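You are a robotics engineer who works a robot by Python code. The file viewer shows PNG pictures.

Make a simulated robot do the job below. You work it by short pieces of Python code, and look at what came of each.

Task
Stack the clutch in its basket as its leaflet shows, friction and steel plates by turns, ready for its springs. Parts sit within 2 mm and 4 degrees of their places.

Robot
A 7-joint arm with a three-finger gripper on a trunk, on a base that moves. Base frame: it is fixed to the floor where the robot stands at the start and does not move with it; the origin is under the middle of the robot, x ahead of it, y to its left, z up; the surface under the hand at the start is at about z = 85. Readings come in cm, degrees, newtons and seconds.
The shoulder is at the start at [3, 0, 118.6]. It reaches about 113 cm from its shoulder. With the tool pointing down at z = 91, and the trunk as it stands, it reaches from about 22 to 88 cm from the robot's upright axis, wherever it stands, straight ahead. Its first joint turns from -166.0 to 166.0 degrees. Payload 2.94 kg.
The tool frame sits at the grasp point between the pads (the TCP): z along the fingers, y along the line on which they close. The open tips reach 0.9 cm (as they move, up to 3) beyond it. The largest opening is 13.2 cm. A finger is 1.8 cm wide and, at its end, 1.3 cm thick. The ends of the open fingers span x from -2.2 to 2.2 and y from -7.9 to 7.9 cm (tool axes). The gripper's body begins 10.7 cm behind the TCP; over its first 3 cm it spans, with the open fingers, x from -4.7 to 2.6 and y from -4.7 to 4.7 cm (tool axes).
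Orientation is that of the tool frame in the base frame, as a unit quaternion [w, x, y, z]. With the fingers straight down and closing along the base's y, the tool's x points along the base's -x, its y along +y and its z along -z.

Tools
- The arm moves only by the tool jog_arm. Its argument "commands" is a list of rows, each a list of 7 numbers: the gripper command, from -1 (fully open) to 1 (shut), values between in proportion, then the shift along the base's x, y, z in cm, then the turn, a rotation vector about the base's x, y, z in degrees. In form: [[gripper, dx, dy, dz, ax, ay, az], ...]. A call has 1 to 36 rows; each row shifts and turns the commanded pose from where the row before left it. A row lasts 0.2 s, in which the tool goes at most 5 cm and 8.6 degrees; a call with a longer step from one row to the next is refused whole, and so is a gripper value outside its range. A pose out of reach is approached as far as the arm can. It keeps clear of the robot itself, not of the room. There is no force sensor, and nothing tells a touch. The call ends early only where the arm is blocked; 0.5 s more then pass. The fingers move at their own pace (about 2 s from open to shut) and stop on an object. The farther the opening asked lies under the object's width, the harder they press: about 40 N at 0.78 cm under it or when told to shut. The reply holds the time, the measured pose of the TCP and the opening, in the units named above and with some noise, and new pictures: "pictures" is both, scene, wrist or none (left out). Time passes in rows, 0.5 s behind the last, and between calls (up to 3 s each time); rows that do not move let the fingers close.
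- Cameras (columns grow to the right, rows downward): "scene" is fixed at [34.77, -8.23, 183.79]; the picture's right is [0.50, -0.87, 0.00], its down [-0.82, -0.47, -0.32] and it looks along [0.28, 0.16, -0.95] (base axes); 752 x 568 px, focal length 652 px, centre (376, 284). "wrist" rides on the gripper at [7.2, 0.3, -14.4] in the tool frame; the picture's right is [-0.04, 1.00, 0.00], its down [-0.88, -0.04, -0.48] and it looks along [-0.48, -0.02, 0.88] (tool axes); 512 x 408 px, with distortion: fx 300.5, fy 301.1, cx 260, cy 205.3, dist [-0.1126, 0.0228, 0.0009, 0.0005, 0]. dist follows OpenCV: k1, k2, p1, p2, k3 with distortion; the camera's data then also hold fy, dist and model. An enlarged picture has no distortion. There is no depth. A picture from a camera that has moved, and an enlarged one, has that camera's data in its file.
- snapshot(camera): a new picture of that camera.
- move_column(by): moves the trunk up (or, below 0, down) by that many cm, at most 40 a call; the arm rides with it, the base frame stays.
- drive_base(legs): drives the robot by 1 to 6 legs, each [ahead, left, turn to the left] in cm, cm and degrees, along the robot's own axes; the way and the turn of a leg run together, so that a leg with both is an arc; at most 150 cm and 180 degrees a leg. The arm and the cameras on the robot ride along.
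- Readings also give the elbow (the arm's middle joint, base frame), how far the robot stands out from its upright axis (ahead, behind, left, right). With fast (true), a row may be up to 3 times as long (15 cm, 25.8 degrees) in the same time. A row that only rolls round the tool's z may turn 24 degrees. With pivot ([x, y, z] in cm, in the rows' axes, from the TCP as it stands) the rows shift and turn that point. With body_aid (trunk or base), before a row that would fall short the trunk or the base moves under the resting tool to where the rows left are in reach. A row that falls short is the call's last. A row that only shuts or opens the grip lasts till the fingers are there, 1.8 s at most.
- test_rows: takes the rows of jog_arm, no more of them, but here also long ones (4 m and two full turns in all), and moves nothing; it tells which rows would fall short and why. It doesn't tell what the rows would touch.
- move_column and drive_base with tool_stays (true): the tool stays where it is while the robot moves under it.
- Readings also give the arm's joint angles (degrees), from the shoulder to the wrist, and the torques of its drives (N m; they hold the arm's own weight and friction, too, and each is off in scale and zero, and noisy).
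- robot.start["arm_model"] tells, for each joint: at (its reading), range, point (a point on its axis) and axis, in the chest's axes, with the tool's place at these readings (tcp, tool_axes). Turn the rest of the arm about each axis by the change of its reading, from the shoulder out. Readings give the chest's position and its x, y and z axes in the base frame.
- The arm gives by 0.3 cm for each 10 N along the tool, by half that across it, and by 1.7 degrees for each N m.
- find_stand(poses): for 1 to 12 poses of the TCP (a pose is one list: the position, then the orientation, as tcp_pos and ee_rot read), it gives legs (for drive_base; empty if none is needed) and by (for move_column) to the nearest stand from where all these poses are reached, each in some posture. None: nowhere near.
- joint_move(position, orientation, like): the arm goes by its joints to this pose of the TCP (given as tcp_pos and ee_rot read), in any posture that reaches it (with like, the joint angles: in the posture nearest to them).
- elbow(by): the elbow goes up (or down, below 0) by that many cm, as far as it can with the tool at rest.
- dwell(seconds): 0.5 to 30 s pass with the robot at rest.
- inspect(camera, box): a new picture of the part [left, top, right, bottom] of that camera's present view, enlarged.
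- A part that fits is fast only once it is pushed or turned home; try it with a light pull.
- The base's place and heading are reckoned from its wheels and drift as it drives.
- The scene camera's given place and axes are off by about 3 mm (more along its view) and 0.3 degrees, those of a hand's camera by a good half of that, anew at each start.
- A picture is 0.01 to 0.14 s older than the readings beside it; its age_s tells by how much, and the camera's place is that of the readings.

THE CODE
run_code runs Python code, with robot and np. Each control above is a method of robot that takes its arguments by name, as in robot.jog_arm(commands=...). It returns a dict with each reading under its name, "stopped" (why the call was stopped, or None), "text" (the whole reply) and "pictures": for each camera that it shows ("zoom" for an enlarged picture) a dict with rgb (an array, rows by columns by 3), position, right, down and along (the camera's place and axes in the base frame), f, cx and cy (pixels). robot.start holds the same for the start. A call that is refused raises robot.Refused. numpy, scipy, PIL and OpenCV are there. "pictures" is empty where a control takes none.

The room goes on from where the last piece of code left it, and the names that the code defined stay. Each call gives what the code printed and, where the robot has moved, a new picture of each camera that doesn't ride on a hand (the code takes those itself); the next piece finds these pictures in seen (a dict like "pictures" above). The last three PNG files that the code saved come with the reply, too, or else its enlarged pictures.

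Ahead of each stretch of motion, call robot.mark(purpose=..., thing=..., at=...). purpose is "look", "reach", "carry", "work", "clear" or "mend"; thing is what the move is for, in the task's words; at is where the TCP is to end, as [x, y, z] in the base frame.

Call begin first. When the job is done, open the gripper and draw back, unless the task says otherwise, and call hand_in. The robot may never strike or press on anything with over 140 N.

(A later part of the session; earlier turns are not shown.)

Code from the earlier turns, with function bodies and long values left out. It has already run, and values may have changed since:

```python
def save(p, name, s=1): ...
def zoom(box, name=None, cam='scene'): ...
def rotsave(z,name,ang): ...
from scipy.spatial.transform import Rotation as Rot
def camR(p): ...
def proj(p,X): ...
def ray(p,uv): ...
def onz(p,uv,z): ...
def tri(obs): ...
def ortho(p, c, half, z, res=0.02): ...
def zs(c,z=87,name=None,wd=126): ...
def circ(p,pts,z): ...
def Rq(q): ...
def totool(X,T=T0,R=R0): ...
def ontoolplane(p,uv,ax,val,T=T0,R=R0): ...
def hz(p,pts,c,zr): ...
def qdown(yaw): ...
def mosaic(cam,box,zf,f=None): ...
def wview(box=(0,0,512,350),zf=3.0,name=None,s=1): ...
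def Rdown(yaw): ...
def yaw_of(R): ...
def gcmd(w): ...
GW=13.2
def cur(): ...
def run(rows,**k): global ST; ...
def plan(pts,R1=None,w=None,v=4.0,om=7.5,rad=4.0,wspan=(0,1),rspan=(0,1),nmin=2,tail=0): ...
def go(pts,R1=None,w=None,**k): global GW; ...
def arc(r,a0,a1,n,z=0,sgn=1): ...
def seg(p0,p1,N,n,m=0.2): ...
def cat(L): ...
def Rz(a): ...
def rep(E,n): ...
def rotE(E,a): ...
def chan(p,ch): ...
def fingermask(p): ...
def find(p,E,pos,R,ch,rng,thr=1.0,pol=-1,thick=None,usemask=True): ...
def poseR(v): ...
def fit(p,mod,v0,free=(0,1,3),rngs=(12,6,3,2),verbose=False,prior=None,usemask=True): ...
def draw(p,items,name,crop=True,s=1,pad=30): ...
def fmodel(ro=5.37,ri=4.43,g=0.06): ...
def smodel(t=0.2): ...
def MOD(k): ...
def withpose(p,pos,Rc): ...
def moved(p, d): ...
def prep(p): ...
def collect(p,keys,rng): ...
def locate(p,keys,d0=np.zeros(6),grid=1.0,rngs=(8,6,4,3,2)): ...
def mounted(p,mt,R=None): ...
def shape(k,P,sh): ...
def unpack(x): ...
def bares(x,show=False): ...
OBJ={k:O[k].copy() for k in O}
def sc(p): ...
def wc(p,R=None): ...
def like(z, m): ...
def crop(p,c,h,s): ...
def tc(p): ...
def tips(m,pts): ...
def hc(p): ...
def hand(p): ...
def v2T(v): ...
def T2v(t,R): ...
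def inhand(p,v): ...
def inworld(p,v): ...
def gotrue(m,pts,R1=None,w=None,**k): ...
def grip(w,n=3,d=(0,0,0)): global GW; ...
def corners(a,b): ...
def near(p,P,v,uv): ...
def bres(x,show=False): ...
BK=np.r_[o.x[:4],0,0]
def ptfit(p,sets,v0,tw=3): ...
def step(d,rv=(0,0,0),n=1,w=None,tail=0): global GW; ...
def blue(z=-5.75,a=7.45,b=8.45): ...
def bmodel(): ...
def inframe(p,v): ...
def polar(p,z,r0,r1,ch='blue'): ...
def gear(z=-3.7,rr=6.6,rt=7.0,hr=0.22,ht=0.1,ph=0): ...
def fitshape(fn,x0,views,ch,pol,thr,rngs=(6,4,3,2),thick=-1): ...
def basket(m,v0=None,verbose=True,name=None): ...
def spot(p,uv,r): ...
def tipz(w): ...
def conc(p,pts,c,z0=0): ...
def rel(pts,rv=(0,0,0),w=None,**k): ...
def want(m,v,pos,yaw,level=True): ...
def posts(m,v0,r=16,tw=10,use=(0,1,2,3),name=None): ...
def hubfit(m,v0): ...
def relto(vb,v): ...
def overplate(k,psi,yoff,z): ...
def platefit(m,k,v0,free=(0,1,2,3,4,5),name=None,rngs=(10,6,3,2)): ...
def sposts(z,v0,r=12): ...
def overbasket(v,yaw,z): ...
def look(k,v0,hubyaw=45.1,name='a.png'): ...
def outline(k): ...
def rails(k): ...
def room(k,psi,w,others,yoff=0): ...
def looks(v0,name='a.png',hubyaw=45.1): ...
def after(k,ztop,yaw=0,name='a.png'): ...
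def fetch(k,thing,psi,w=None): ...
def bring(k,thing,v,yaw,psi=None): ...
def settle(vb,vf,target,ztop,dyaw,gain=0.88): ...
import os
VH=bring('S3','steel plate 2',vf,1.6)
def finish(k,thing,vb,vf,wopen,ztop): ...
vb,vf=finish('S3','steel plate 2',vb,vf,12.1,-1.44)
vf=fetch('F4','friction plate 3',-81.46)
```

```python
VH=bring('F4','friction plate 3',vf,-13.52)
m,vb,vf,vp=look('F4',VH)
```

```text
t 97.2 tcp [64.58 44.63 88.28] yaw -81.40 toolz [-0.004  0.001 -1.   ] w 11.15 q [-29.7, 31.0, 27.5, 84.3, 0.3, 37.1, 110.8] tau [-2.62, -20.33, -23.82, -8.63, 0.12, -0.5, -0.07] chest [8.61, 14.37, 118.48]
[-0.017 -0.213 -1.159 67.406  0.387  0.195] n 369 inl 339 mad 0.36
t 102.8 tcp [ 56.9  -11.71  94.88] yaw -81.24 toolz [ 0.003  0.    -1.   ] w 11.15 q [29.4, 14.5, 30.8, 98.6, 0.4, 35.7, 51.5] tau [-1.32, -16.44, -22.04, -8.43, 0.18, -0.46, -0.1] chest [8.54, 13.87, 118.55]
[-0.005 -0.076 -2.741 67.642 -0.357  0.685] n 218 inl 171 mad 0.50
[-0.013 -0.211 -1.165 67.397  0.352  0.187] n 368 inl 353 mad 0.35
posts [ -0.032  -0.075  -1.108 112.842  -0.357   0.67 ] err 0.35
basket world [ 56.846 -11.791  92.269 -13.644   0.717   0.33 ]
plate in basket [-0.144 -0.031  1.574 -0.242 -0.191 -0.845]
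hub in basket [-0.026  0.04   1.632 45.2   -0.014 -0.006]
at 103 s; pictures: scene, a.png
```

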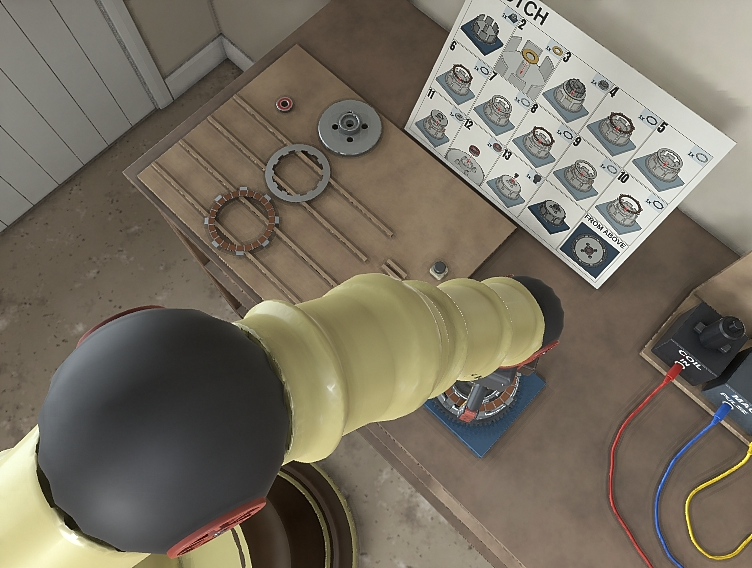

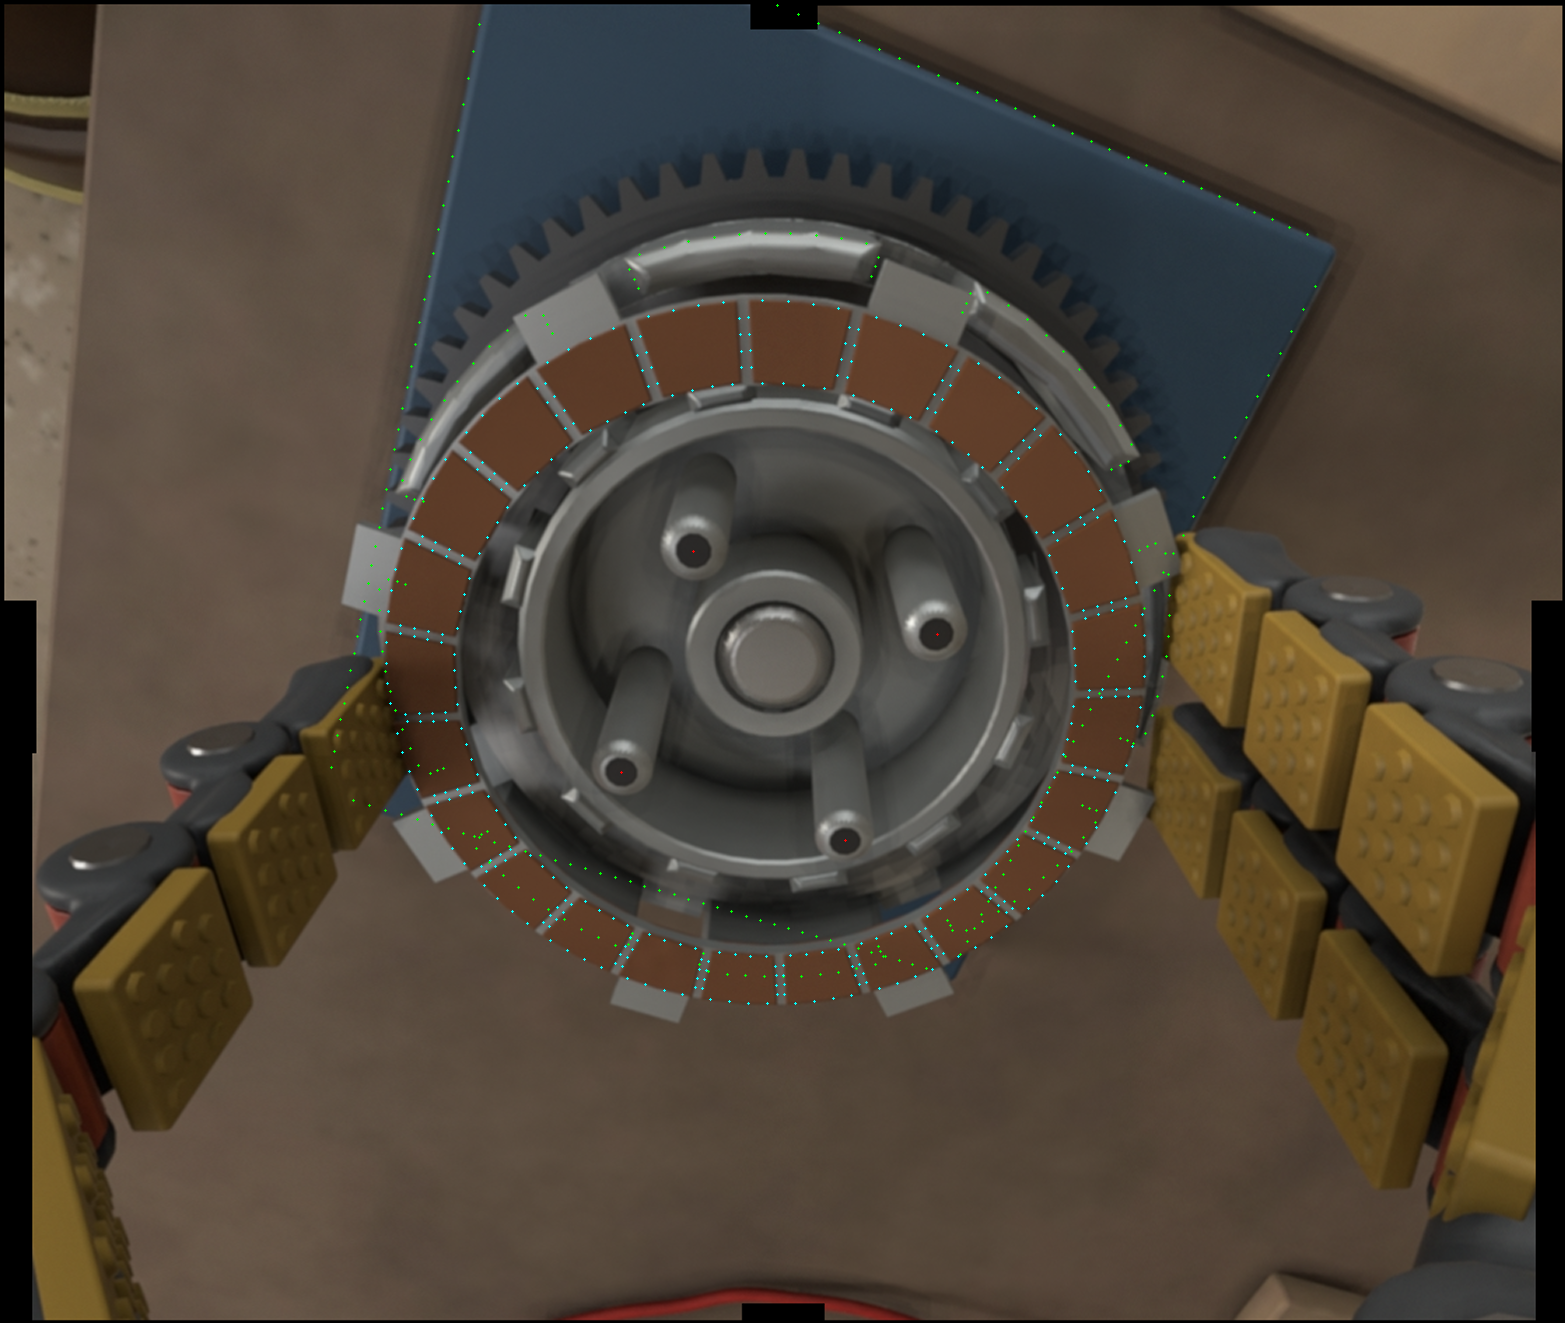

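```python
HREF=np.array([-0.025,-0.008,1.475])
def anchor(m,vb,vp):
    t,R=hand(m);Rb=R.T@Rot.from_rotvec(np.radians([0.3,0.17,0])).as_matrix()@Rz(-13.52);v=T2v(vp[:3],Rb)
    vp=posts(m,np.r_[vp[:4],v[4:]],tw=10,r=5)
    v[3]=0.5*(vb[3]+vp[3]-45.1);v[:3]=vp[:3]-poseR(v)@HREF;return v
def finish(k,thing,m,vb,vf,vp,wopen,ztop):
    F=k[0]=='F';tg=(-0.012,0) if F else (-0.024,-0.008);zt=0.78+(vf[2]+(1.235 if F else 1.365))
    vb=anchor(m,vb,vp);x=relto(vb,vf);print('anchored',x);e=(x[3]+22.5)%45-22.5 if F else (x[3]-45.1+15)%30-15
    settle(vb,vf,tg,zt,-e if abs(e)>0.3 else 0)
    m,vb,vf,vp=look(k,vf,name='b.png') if F else looks(vf,name='b.png')
    vb2=anchor(m,vb,vp);x=relto(vb2,vf);print('anchored',x);e=(x[3]+22.5)%45-22.5 if F else (x[3]-45.1+15)%30-15
    if np.linalg.norm(x[:2]-tg)<0.08 and abs(e)<0.45 and x[2]<zt+0.16:
        robot.mark(purpose='clear',thing=thing,at=list(map(float,cur()[0])))
        grip(wopen,4 if wopen-GW>1.3 else 3);after(k,ztop);print('released');os.remove('b.png')
    else: print('HELD, not released')
    return m,vb,vf,vp
m,vb,vf,vp=finish('F4','friction plate 3',m,vb,vf,vp,11.7,-1.1)
```

```text
posts [ -0.023  -0.076  -1.131 112.867  -0.263   0.242] err 0.16
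anchored [-0.146 -0.069  1.44  -0.306  0.176 -0.592]
step [ 0.129  0.032 -0.59 ] 0.3057495533075567
t 103.7 tcp [ 57.18 -11.62  94.42] yaw -80.92 toolz [ 0.003  0.003 -1.   ] w 11.15 q [29.4, 15.0, 31.1, 98.4, 0.4, 35.2, 51.0] tau [-1.63, -16.46, -21.72, -7.55, 0.14, -0.51, -0.05] chest [8.55, 13.86, 118.55]
[ 0.008 -0.129 -1.987 67.231 -0.342  0.242] n 250 inl 203 mad 0.41
[-0.014 -0.211 -1.164 67.417  0.424  0.257] n 368 inl 357 mad 0.33
posts [  0.008  -0.155  -0.509 112.368  -0.34    0.234] err 0.19
basket world [ 56.749 -11.722  92.263 -13.548   0.433   0.281]
plate in basket [-0.089 -0.011  0.823  0.187  0.31  -0.701]
hub in basket [-0.034 -0.007  1.479 45.136 -0.007 -0.005]
posts [  0.011  -0.155  -0.516 112.388  -0.254   0.088] err 0.12
anchored [-0.083 -0.007  0.827  0.158  0.413 -0.562]
t 104.9 tcp [ 57.11 -11.73  94.29] yaw -80.92 toolz [ 0.001  0.004 -1.   ] w 11.68 q [29.4, 15.1, 31.1, 98.3, 0.5, 35.4, 51.0] tau [-1.8, -16.46, -22.03, -7.83, 0.11, -0.35, 0.02] chest [8.54, 13.87, 118.55]
[ 0.    -0.171 -2.063 67.22  -0.232  0.224] n 248 inl 214 mad 0.40
posts [ -0.006  -0.188  -0.563 112.365  -0.233   0.213] err 0.23
hub in basket [-0.026  0.002  1.5   45.145 -0.011 -0.004]
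[-0.025 -0.146 -3.148 67.107 -0.261 -0.409] n 355 inl 345 mad 0.31
in basket [ 0.018  0.031 -1.085 -0.115 -0.595 -0.219]
released
at 105 s; pictures: scene, a.png
```

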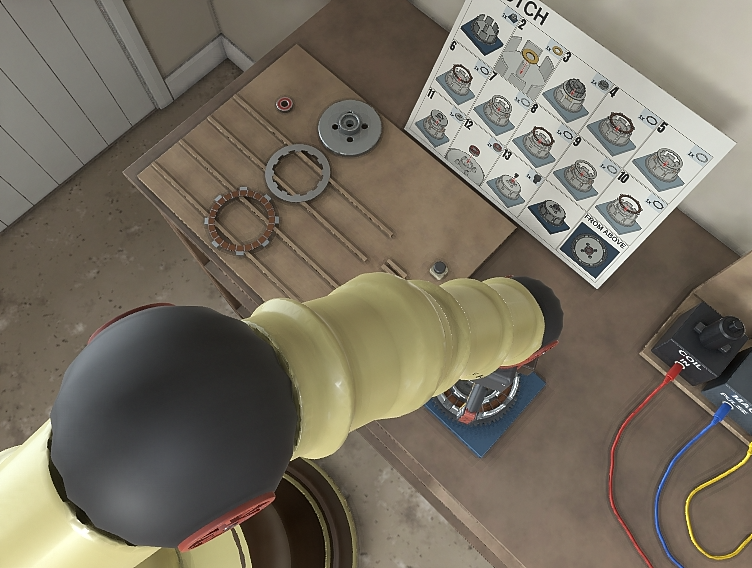

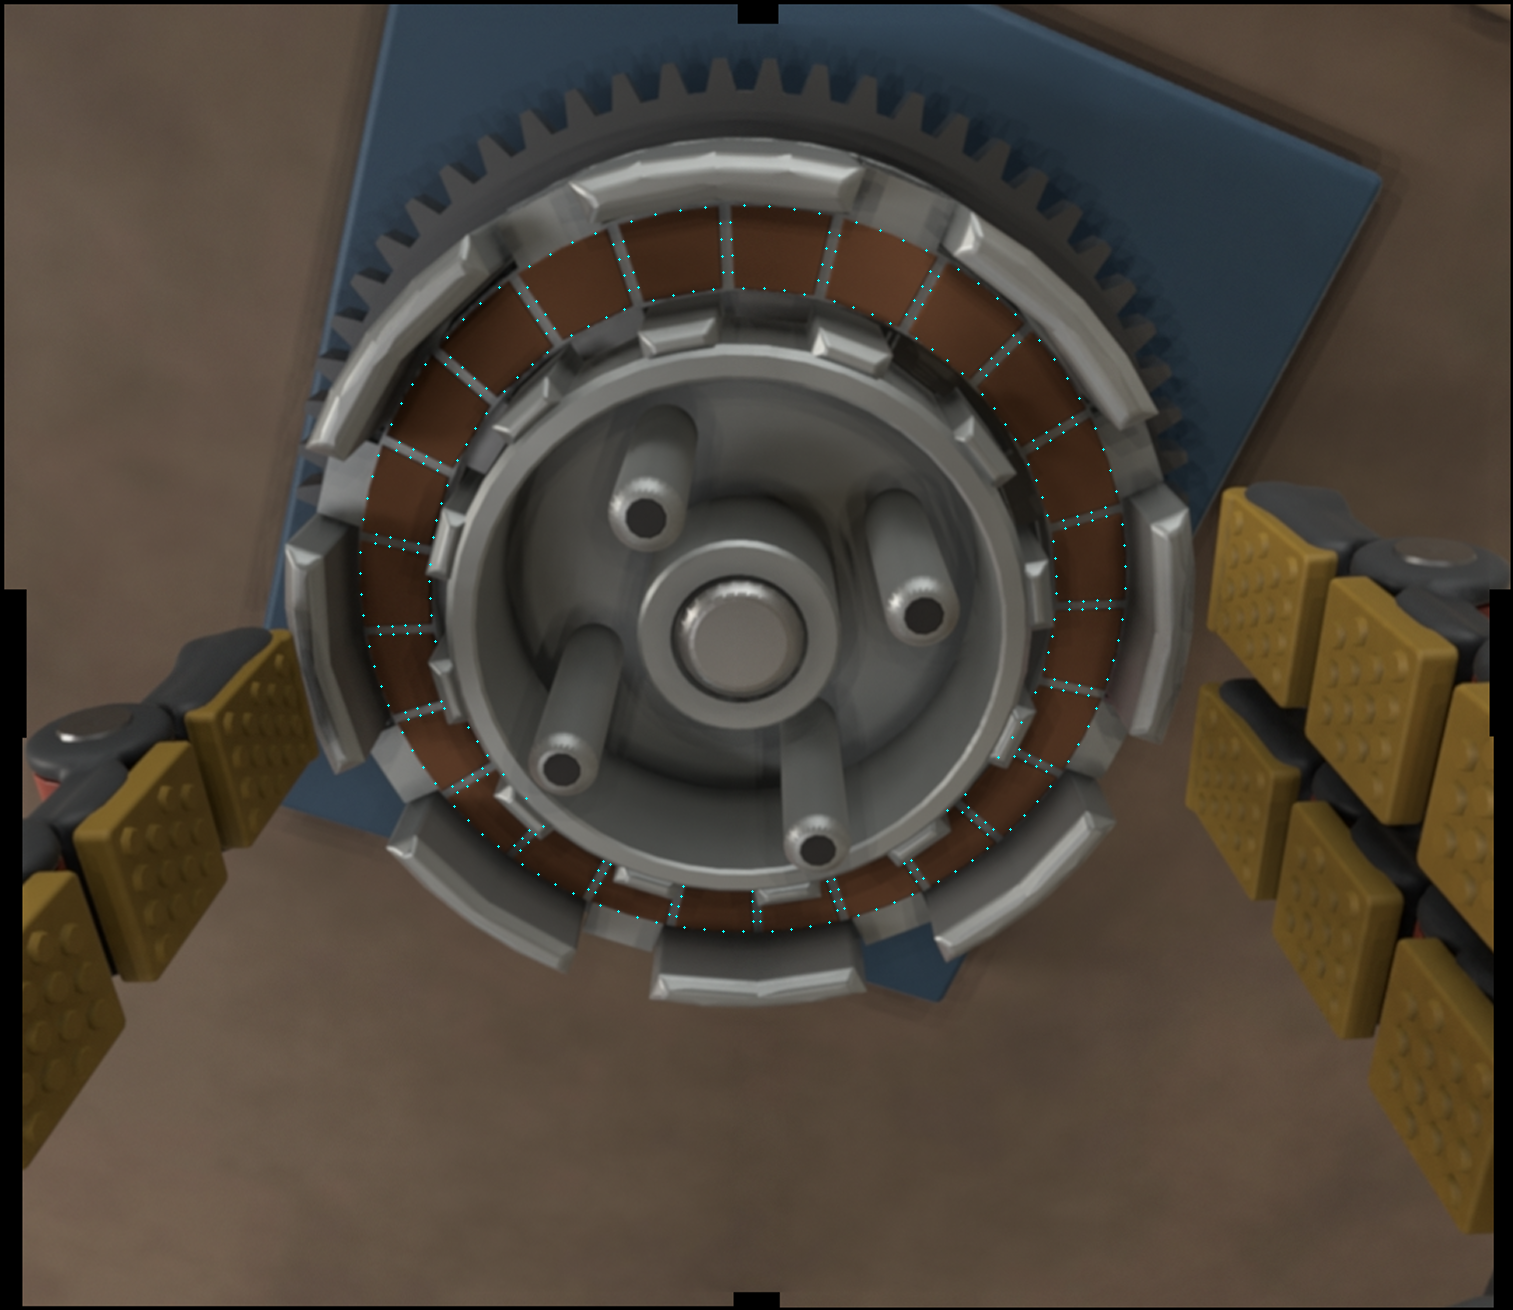

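```python
def fetch(k,thing,psi,w=None,xoff=0):
    F=k[0]=='F';yoff=-0.2 if F else -0.02;zt=-1.21 if F else -1.35
    p1=overplate(k,psi,yoff,91.2)-Rz(psi)@[xoff,0,0]
    robot.mark(purpose='reach',thing=thing,at=[p1[0],p1[1],88.3])
    T,_=cur();u=(p1-T)*[1,1,0];u/=np.linalg.norm(u)
    go([[T[0],T[1],97.6],[p1[0]-3*u[0],p1[1]-3*u[1],96],p1],Rdown(psi),w=w,rad=3,rspan=(0.1,0.95),wspan=(0.1,1))
    m=wview([100,50,420,330],3.3)
    v=platefit(m,k,inhand(m,OBJ[k]));print(inworld(m,v),OBJ[k])
    Z=zs([57,-11.7],92,'b.png',126);sposts(Z,np.r_[BK[:2],BK[2]+1.54,31.5,0,0])
    yaw=OBJ[k][3]-psi
    d,rv=want(m,v,[xoff,yoff,zt],yaw);print(d,rv)
    assert np.linalg.norm(d[:2])<0.5 and abs(d[2]+2.85)<0.5 and np.linalg.norm(rv)<1.5
    rel([d],rv,v=1.5)
    m=wview([100,70,420,330],3.3)
    v=platefit(m,k,np.r_[xoff,yoff,zt,yaw,0,0]);save(m,'a.png')
    return v
vf=fetch('S2','steel plate 3',-14,xoff=0.08)
```

```text
t 109.1 tcp [73.05 29.23 91.28] yaw -13.89 toolz [ 0.002  0.002 -1.   ] w 11.68 q [-13.8, 30.4, 26.9, 80.6, 0.0, 41.7, 27.6] tau [-1.82, -21.24, -24.36, -8.39, 0.2, -0.34, -0.08] chest [8.77, 14.21, 118.51]
[ 0.324  0.139 -4.35  14.858  0.015  0.048] n 262 inl 259 mad 0.18
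[73.426 29.221 86.914  1.072  0.027 -0.072] [73.222 29.246 86.933  1.022  0.001  0.041]
scene posts [ 56.894 -11.721  31.652] 0.18
[ 0.282  0.096 -3.   ] [ 0.026  0.043 -0.164]
t 110.4 tcp [73.43 29.3  88.3 ] yaw -13.89 toolz [ 0.  0. -1.] w 11.68 q [-13.9, 33.1, 27.7, 79.2, -0.1, 39.5, 27.7] tau [-1.45, -21.9, -24.12, -8.32, 0.23, -0.41, -0.08] chest [8.79, 14.23, 118.51]
[ 0.101 -0.074 -1.348 14.855  0.051  0.068] n 261 inl 260 mad 0.23
at 110 s; pictures: scene, b.png, a.png
```

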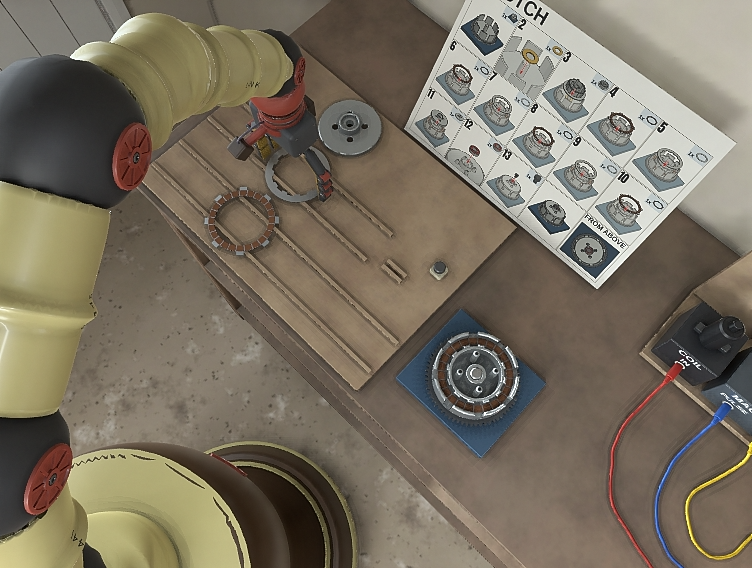

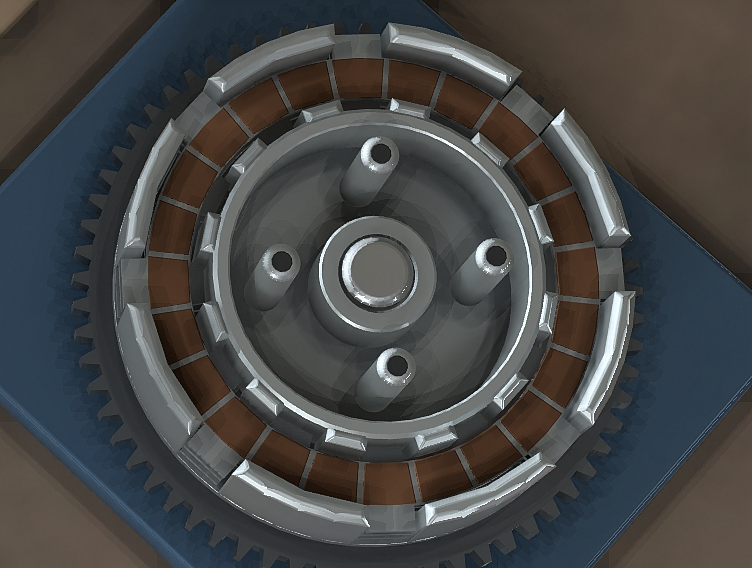

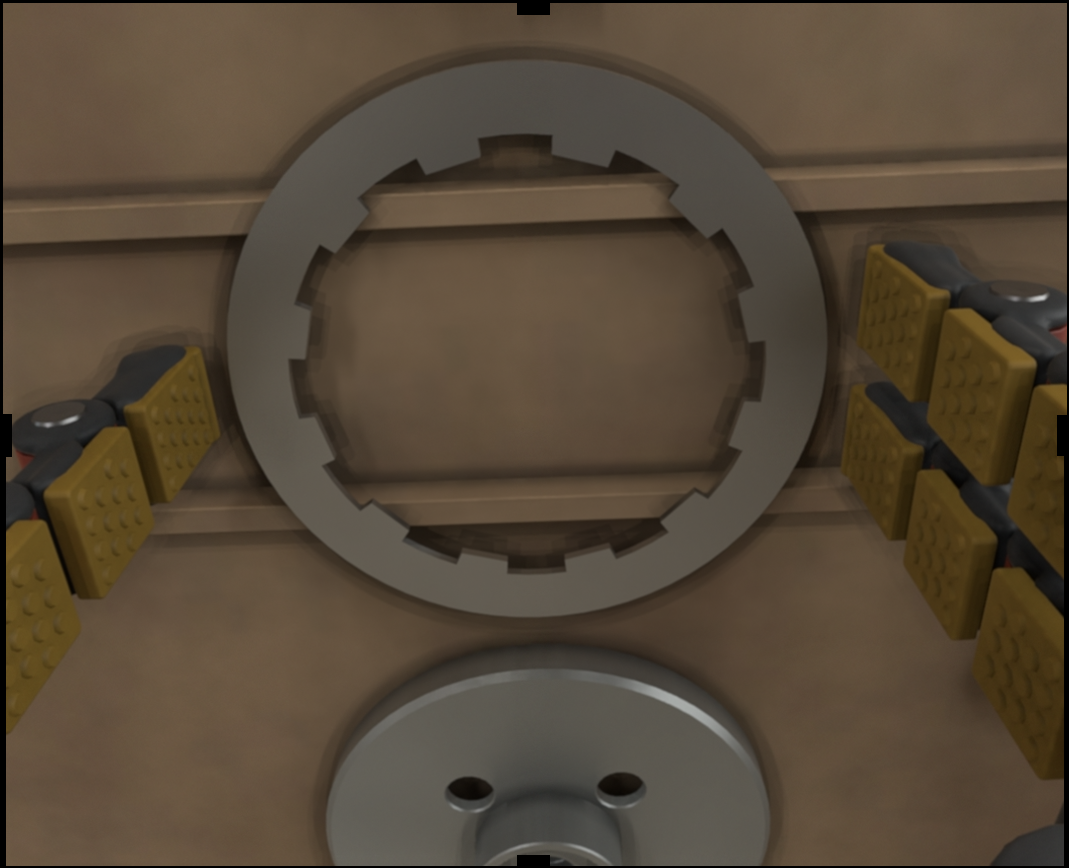

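```python
BW=np.array([56.87,-11.77])
VH=bring('S2','steel plate 3',vf,1.6-60)
m,vb,vf,vp=looks(VH)
```

```text
t 111.7 tcp [73.39 29.34 88.25] yaw -13.89 toolz [ 0.  0. -1.] w 10.72 q [-14.0, 33.2, 27.7, 79.2, -0.1, 39.6, 27.8] tau [-2.01, -21.57, -24.39, -8.7, 0.12, -0.36, -0.02] chest [8.78, 14.22, 118.51]
[ 0.15  -0.013 -1.297 14.831  0.082  0.107] n 236 inl 234 mad 0.29
t 116.7 tcp [ 56.97 -11.37  95.19] yaw -73.42 toolz [ 0.002 -0.004 -1.   ] w 10.72 q [29.0, 14.4, 30.3, 99.3, -0.3, 35.7, 44.5] tau [-2.12, -16.14, -22.35, -8.52, 0.12, -0.2, -0.06] chest [8.58, 13.76, 118.57]
[ 0.285 -0.034 -2.752 59.804 -0.018  0.482] n 207 inl 169 mad 0.33
[ 0.148 -0.017 -1.306 14.92   0.125  0.053] n 236 inl 209 mad 0.38
posts [  0.295  -0.061  -1.295 104.881  -0.017   0.476] err 0.14
basket world [ 56.947 -11.786  92.284 -13.661   0.17    0.164]
hub in basket [-0.025 -0.012  1.457 45.078 -0.004 -0.004]
plate in basket before [ -0.056   0.138   1.454 -44.972  -0.273  -0.274] yaw to hub -0.05
plate in basket now [ -0.06    0.137   1.444 -44.883  -0.299  -0.34 ] yaw to hub 0.04
at 117 s; pictures: scene, a.png
```

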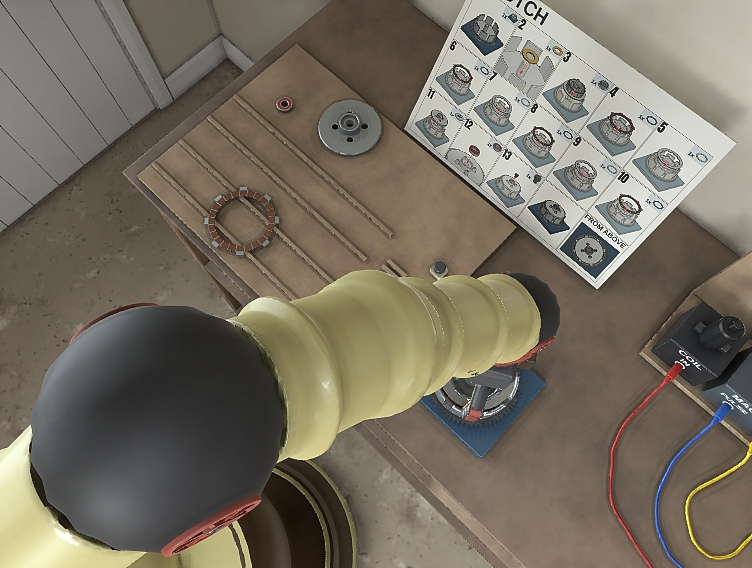

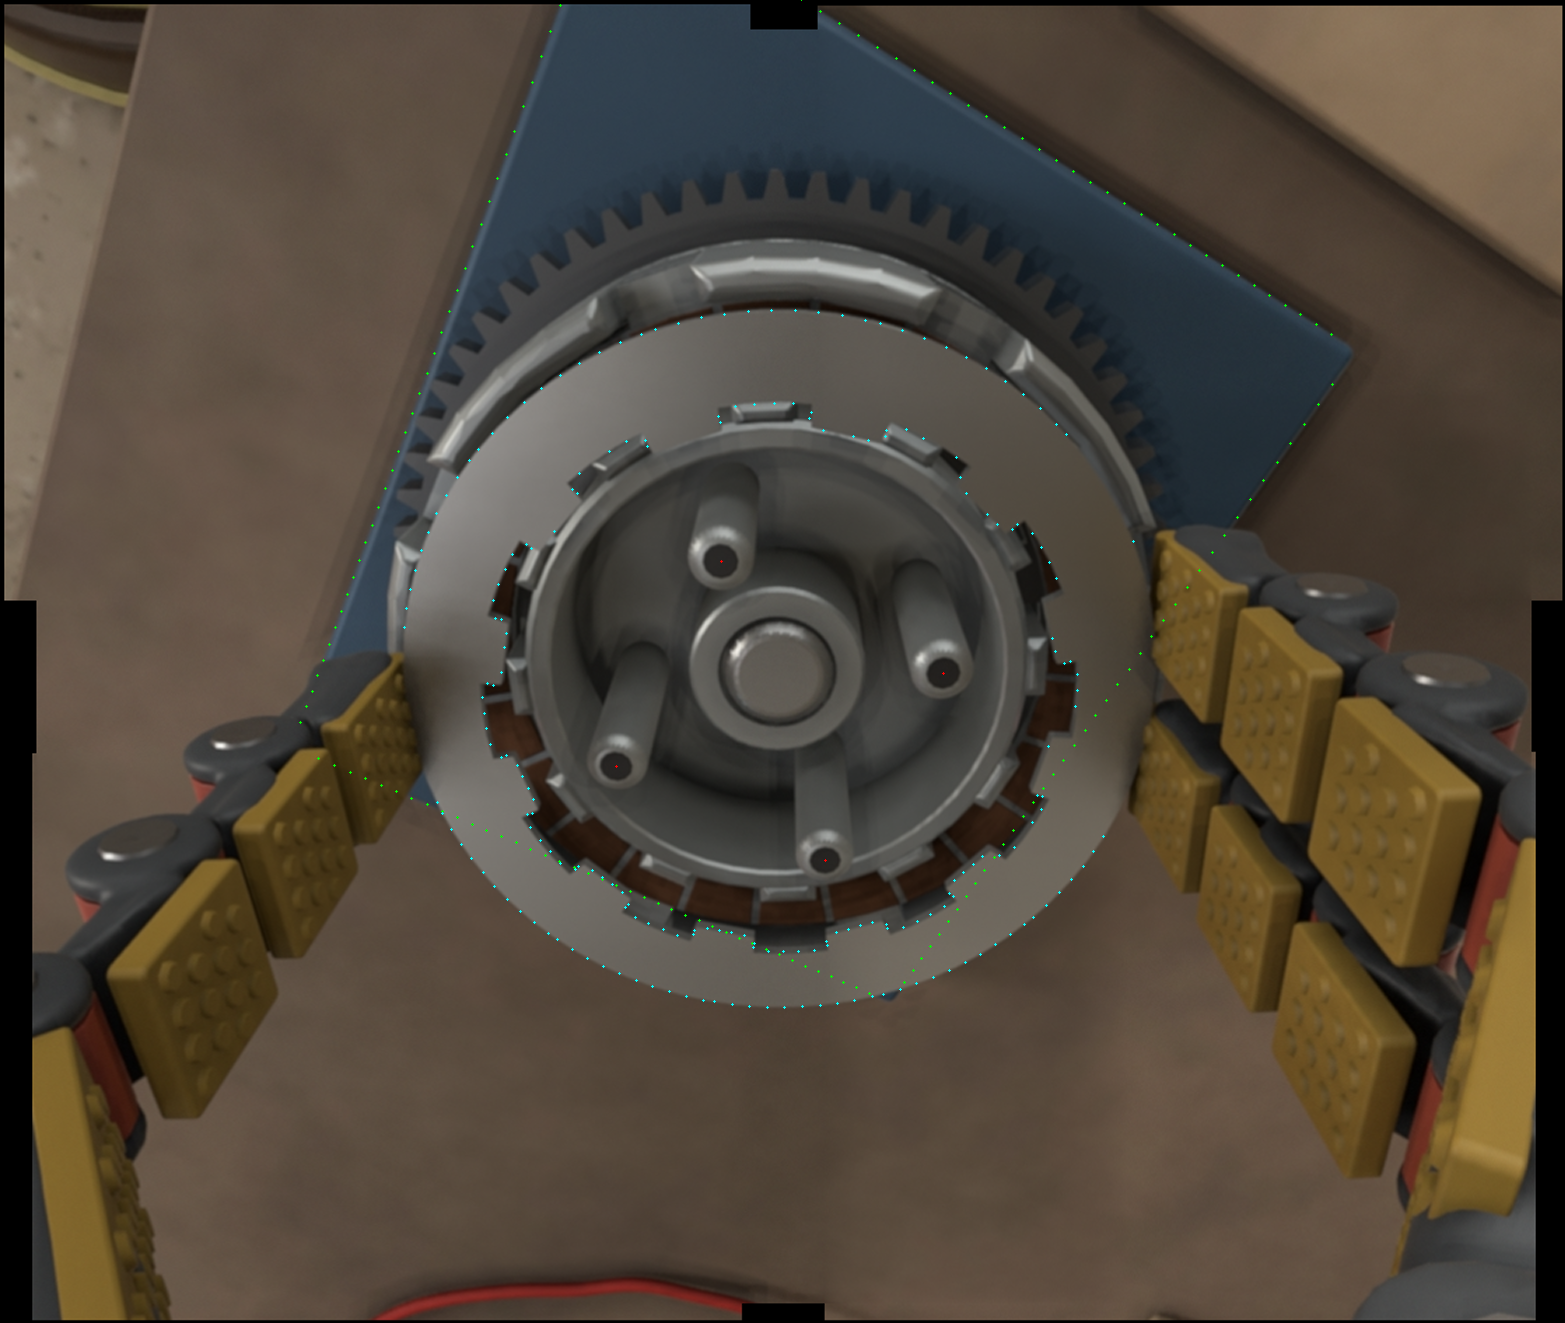

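```python
m,vb,vf,vp=finish('S2','steel plate 3',m,vb,vf,vp,12.1,-0.92)
```

```text
posts [  0.292  -0.061  -1.288 104.886   0.014   0.599] err 0.19
anchored [ -0.059   0.139   1.455 -44.874  -0.423  -0.376]
step [-0.    -0.133 -0.616] 0
t 117.6 tcp [ 56.78 -11.65  94.65] yaw -73.42 toolz [ 0.002 -0.004 -1.   ] w 10.72 q [29.2, 14.9, 30.6, 99.1, -0.2, 35.2, 44.2] tau [-1.75, -16.94, -21.57, -7.91, 0.07, -0.5, 0.04] chest [8.59, 13.75, 118.57]
[ 0.107  0.061 -2.206 59.795 -0.019  0.484] n 236 inl 195 mad 0.39
[ 0.146 -0.014 -1.294 14.87   0.063  0.157] n 237 inl 214 mad 0.43
posts [  0.112   0.035  -0.725 104.89   -0.021   0.477] err 0.16
basket world [ 56.853 -11.776  92.301 -13.617   0.303   0.237]
hub in basket [-0.027 -0.007  1.481 45.095 -0.007 -0.002]
plate in basket before [ -0.05   -0.068   0.9   -44.875  -0.301  -0.342] yaw to hub 0.03
plate in basket now [ -0.049  -0.065   0.912 -44.925  -0.241  -0.235] yaw to hub -0.02
posts [  0.112   0.035  -0.726 104.903   0.041   0.455] err 0.16
anchored [ -0.048  -0.066   0.908 -44.929  -0.254  -0.17 ]
t 119.2 tcp [ 56.8  -11.63  94.63] yaw -73.42 toolz [ 0.    -0.003 -1.   ] w 12.11 q [29.2, 15.0, 30.6, 99.0, -0.2, 35.2, 44.2] tau [-1.41, -16.2, -21.97, -7.73, 0.15, -0.35, -0.05] chest [8.58, 13.76, 118.57]
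[ 0.129  0.041 -2.205 59.778  0.019  0.475] n 274 inl 233 mad 0.34
posts [  0.129   0.013  -0.708 104.904   0.022   0.465] err 0.20
hub in basket [-0.029 -0.003  1.497 45.126 -0.007 -0.007]
[  0.147  -0.003  -3.125 105.114   0.11    0.045] n 233 inl 178 mad 0.46
in basket [-0.025 -0.045 -0.92  45.337 -0.326 -0.294]
released
at 119 s; pictures: scene, a.png
```

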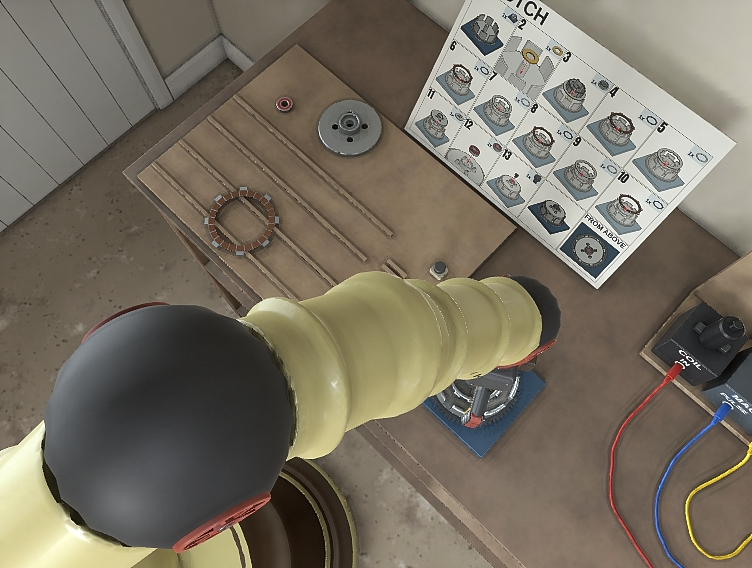

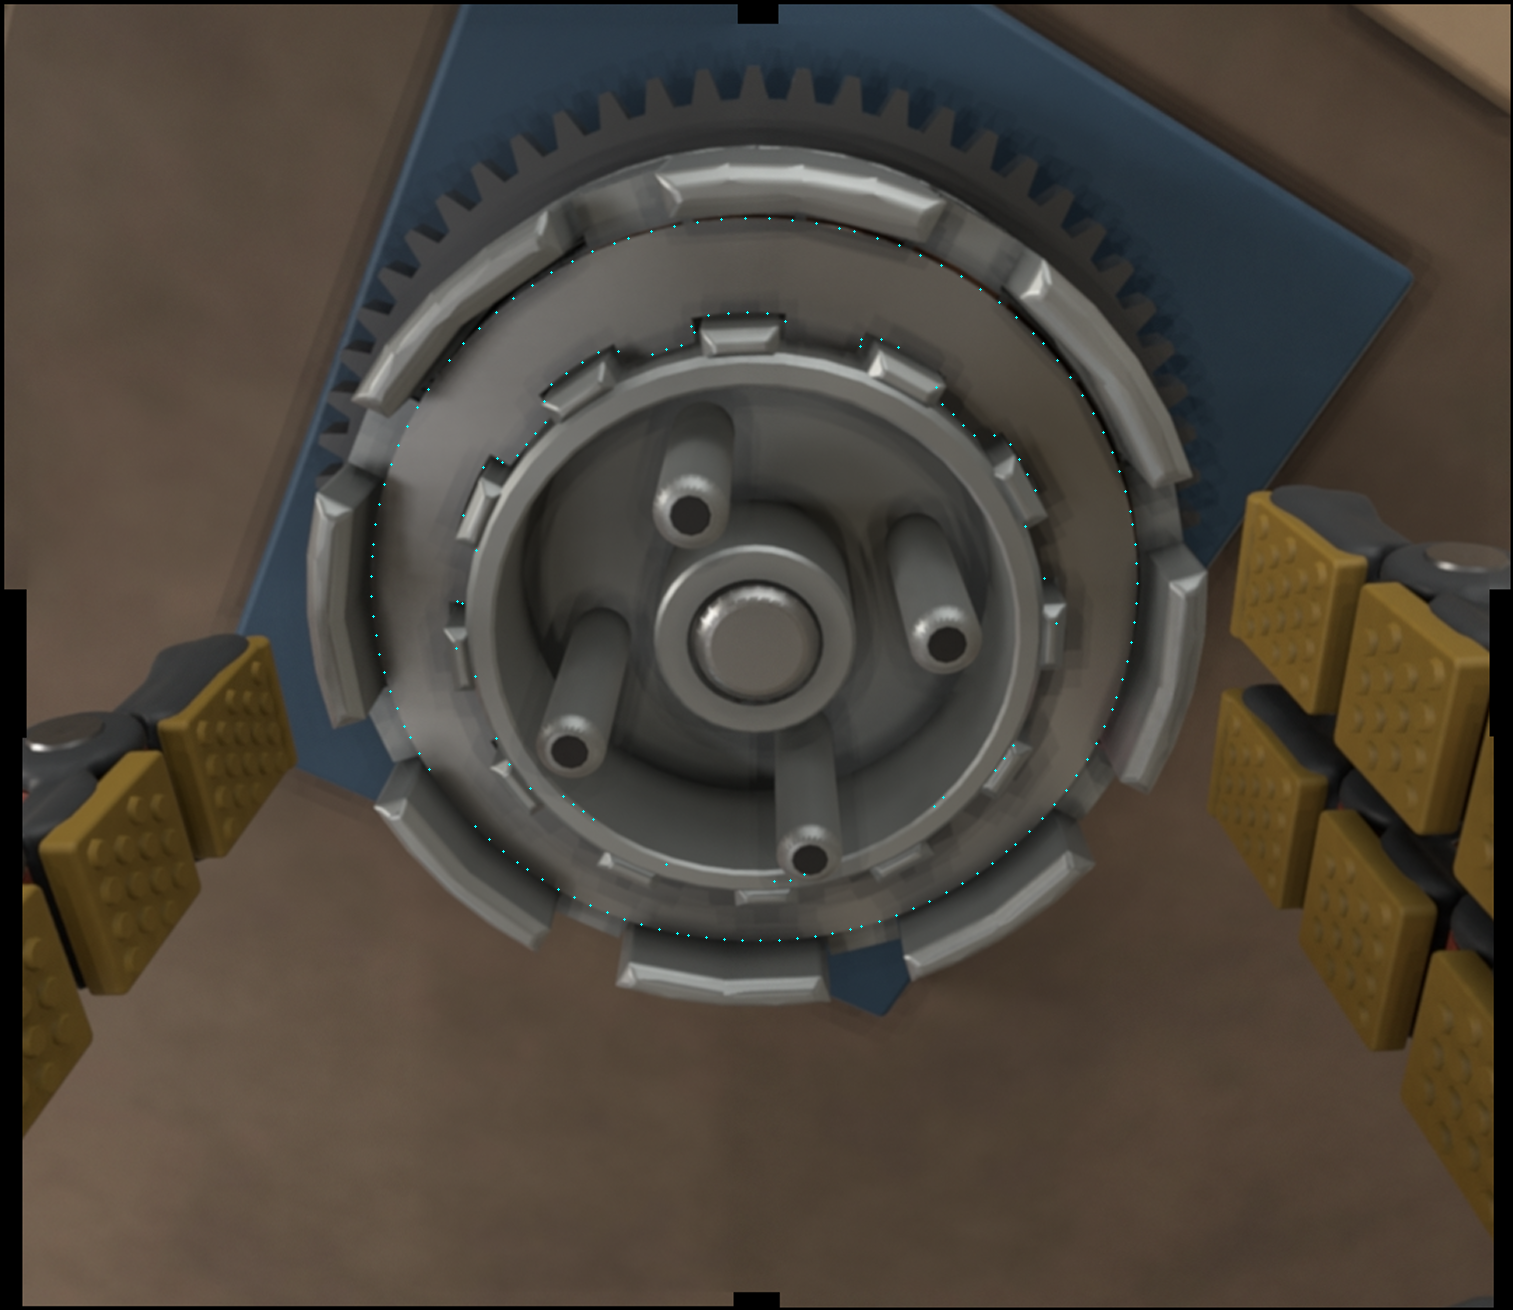

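```python
vf=fetch('F3','friction plate 4',-81.46)
```

```text
t 123.3 tcp [61.43 32.32 90.98] yaw -81.24 toolz [ 0.003  0.    -1.   ] w 12.11 q [-19.9, 18.7, 32.5, 96.0, 0.1, 32.4, 101.0] tau [-1.95, -17.78, -21.82, -7.09, 0.1, -0.54, 0.02] chest [8.64, 14.29, 118.46]
[-0.178 -0.101 -3.877 67.254 -0.077 -0.131] n 384 inl 384 mad 0.37
[ 61.368  32.395  87.071 -13.914  -0.03   -0.059] [ 61.338  32.434  87.056 -13.961   0.001   0.041]
scene posts [ 56.894 -11.721  31.647] 0.15
[ 0.077  0.198 -2.667] [-0.141  0.056 -0.245]
t 124.8 tcp [61.56 32.53 88.35] yaw -81.72 toolz [ 0.002 -0.001 -1.   ] w 12.11 q [-20.2, 21.3, 33.5, 94.6, -0.1, 30.4, 101.9] tau [-2.61, -18.22, -22.55, -6.84, 0.08, -0.29, 0.0] chest [8.65, 14.31, 118.46]
[ 0.046 -0.197 -1.168 67.703  0.144 -0.004] n 384 inl 356 mad 0.34
at 125 s; pictures: scene, b.png, a.png
```

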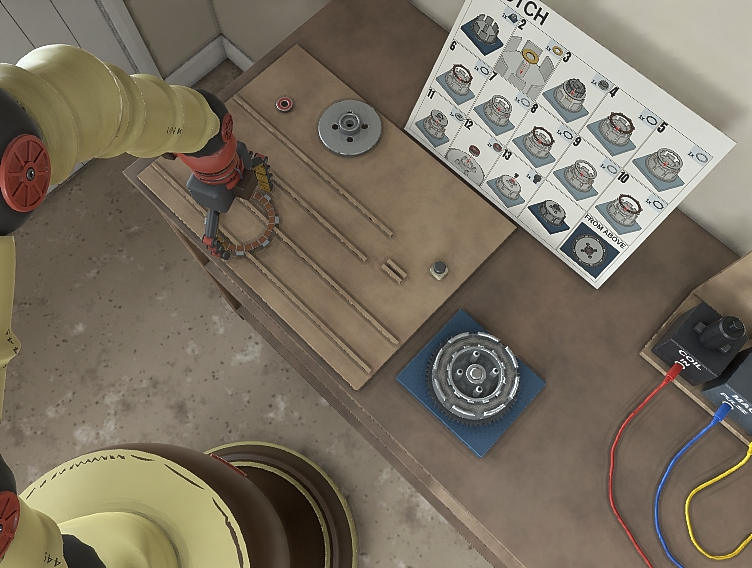

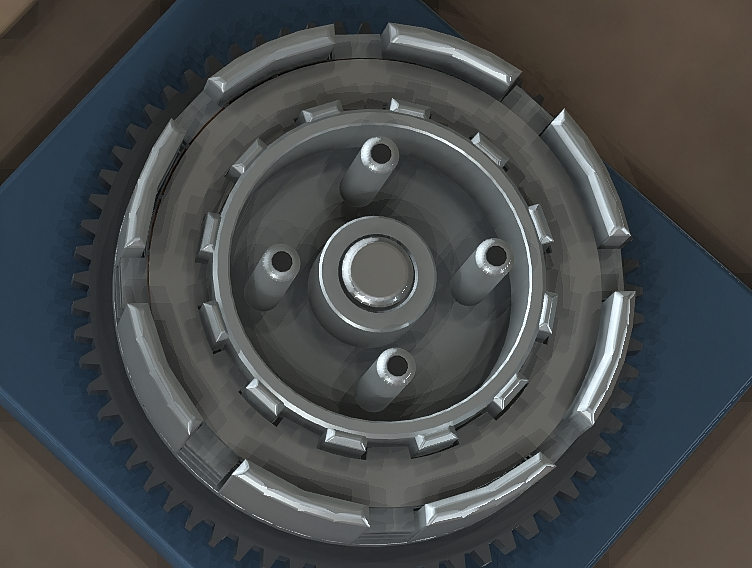

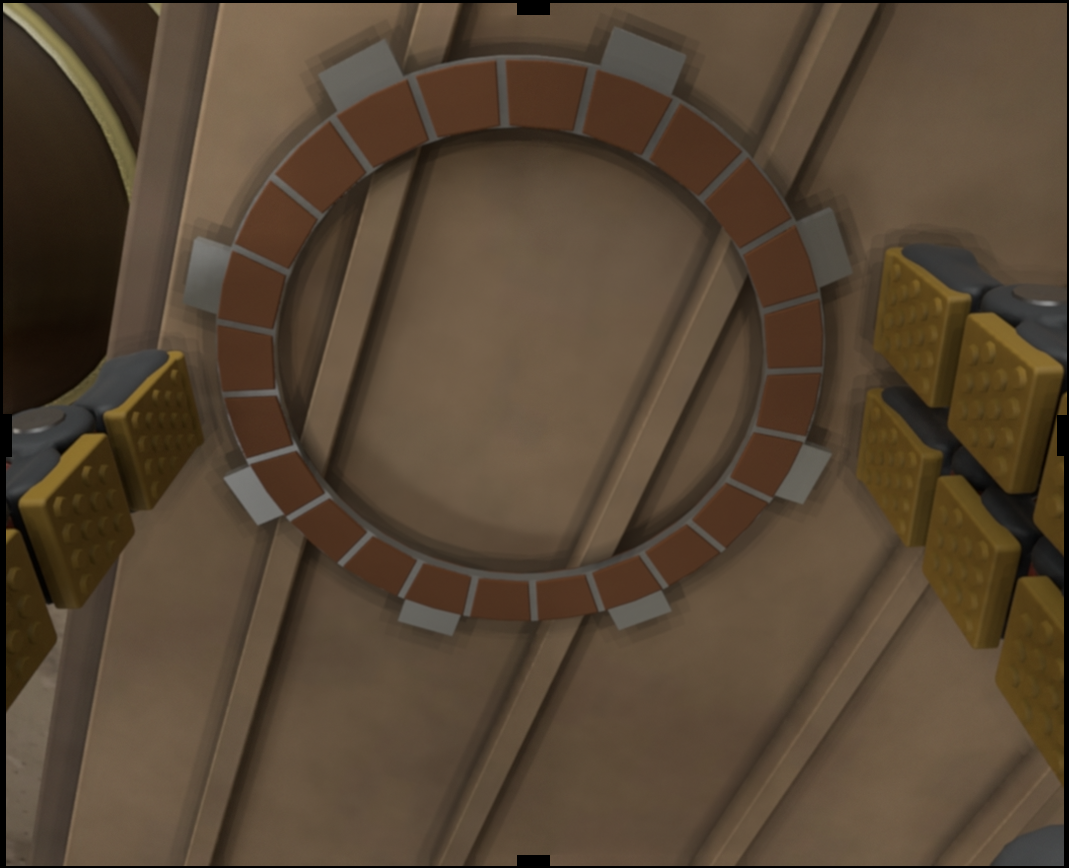

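```python
VH=bring('F3','friction plate 4',vf,-13.52)
m,vb,vf,vp=look('F3',VH)
```

```text
t 126.4 tcp [61.55 32.54 88.36] yaw -81.72 toolz [ 0.    -0.003 -1.   ] w 11.14 q [-20.2, 22.1, 31.9, 95.6, -0.2, 30.4, 102.1] tau [-1.54, -18.05, -22.08, -6.66, 0.08, -0.47, -0.03] chest [8.65, 14.31, 118.46]
[ 0.072 -0.218 -1.269 67.712  0.229  0.024] n 373 inl 346 mad 0.36
t 131.2 tcp [ 57.16 -11.65  95.23] yaw -81.24 toolz [ 0.    -0.003 -1.   ] w 11.14 q [28.9, 14.7, 30.4, 98.7, -0.1, 35.9, 52.3] tau [-1.57, -16.43, -22.07, -7.79, 0.21, -0.4, -0.08] chest [8.62, 13.72, 118.53]
[ 0.155 -0.37  -2.763 67.592 -0.101  0.582] n 209 inl 164 mad 0.39
[ 0.074 -0.216 -1.27  67.703  0.2    0.023] n 372 inl 355 mad 0.30
posts [  0.159  -0.389  -1.27  112.72   -0.1     0.573] err 0.21
basket world [ 56.885 -11.647  92.254 -13.632   0.506   0.173]
plate in basket [ 0.104  0.146  1.492  0.113 -0.402 -0.491]
hub in basket [-0.025  0.002  1.494 45.128 -0.008 -0.004]
at 131 s; pictures: scene, a.png
```

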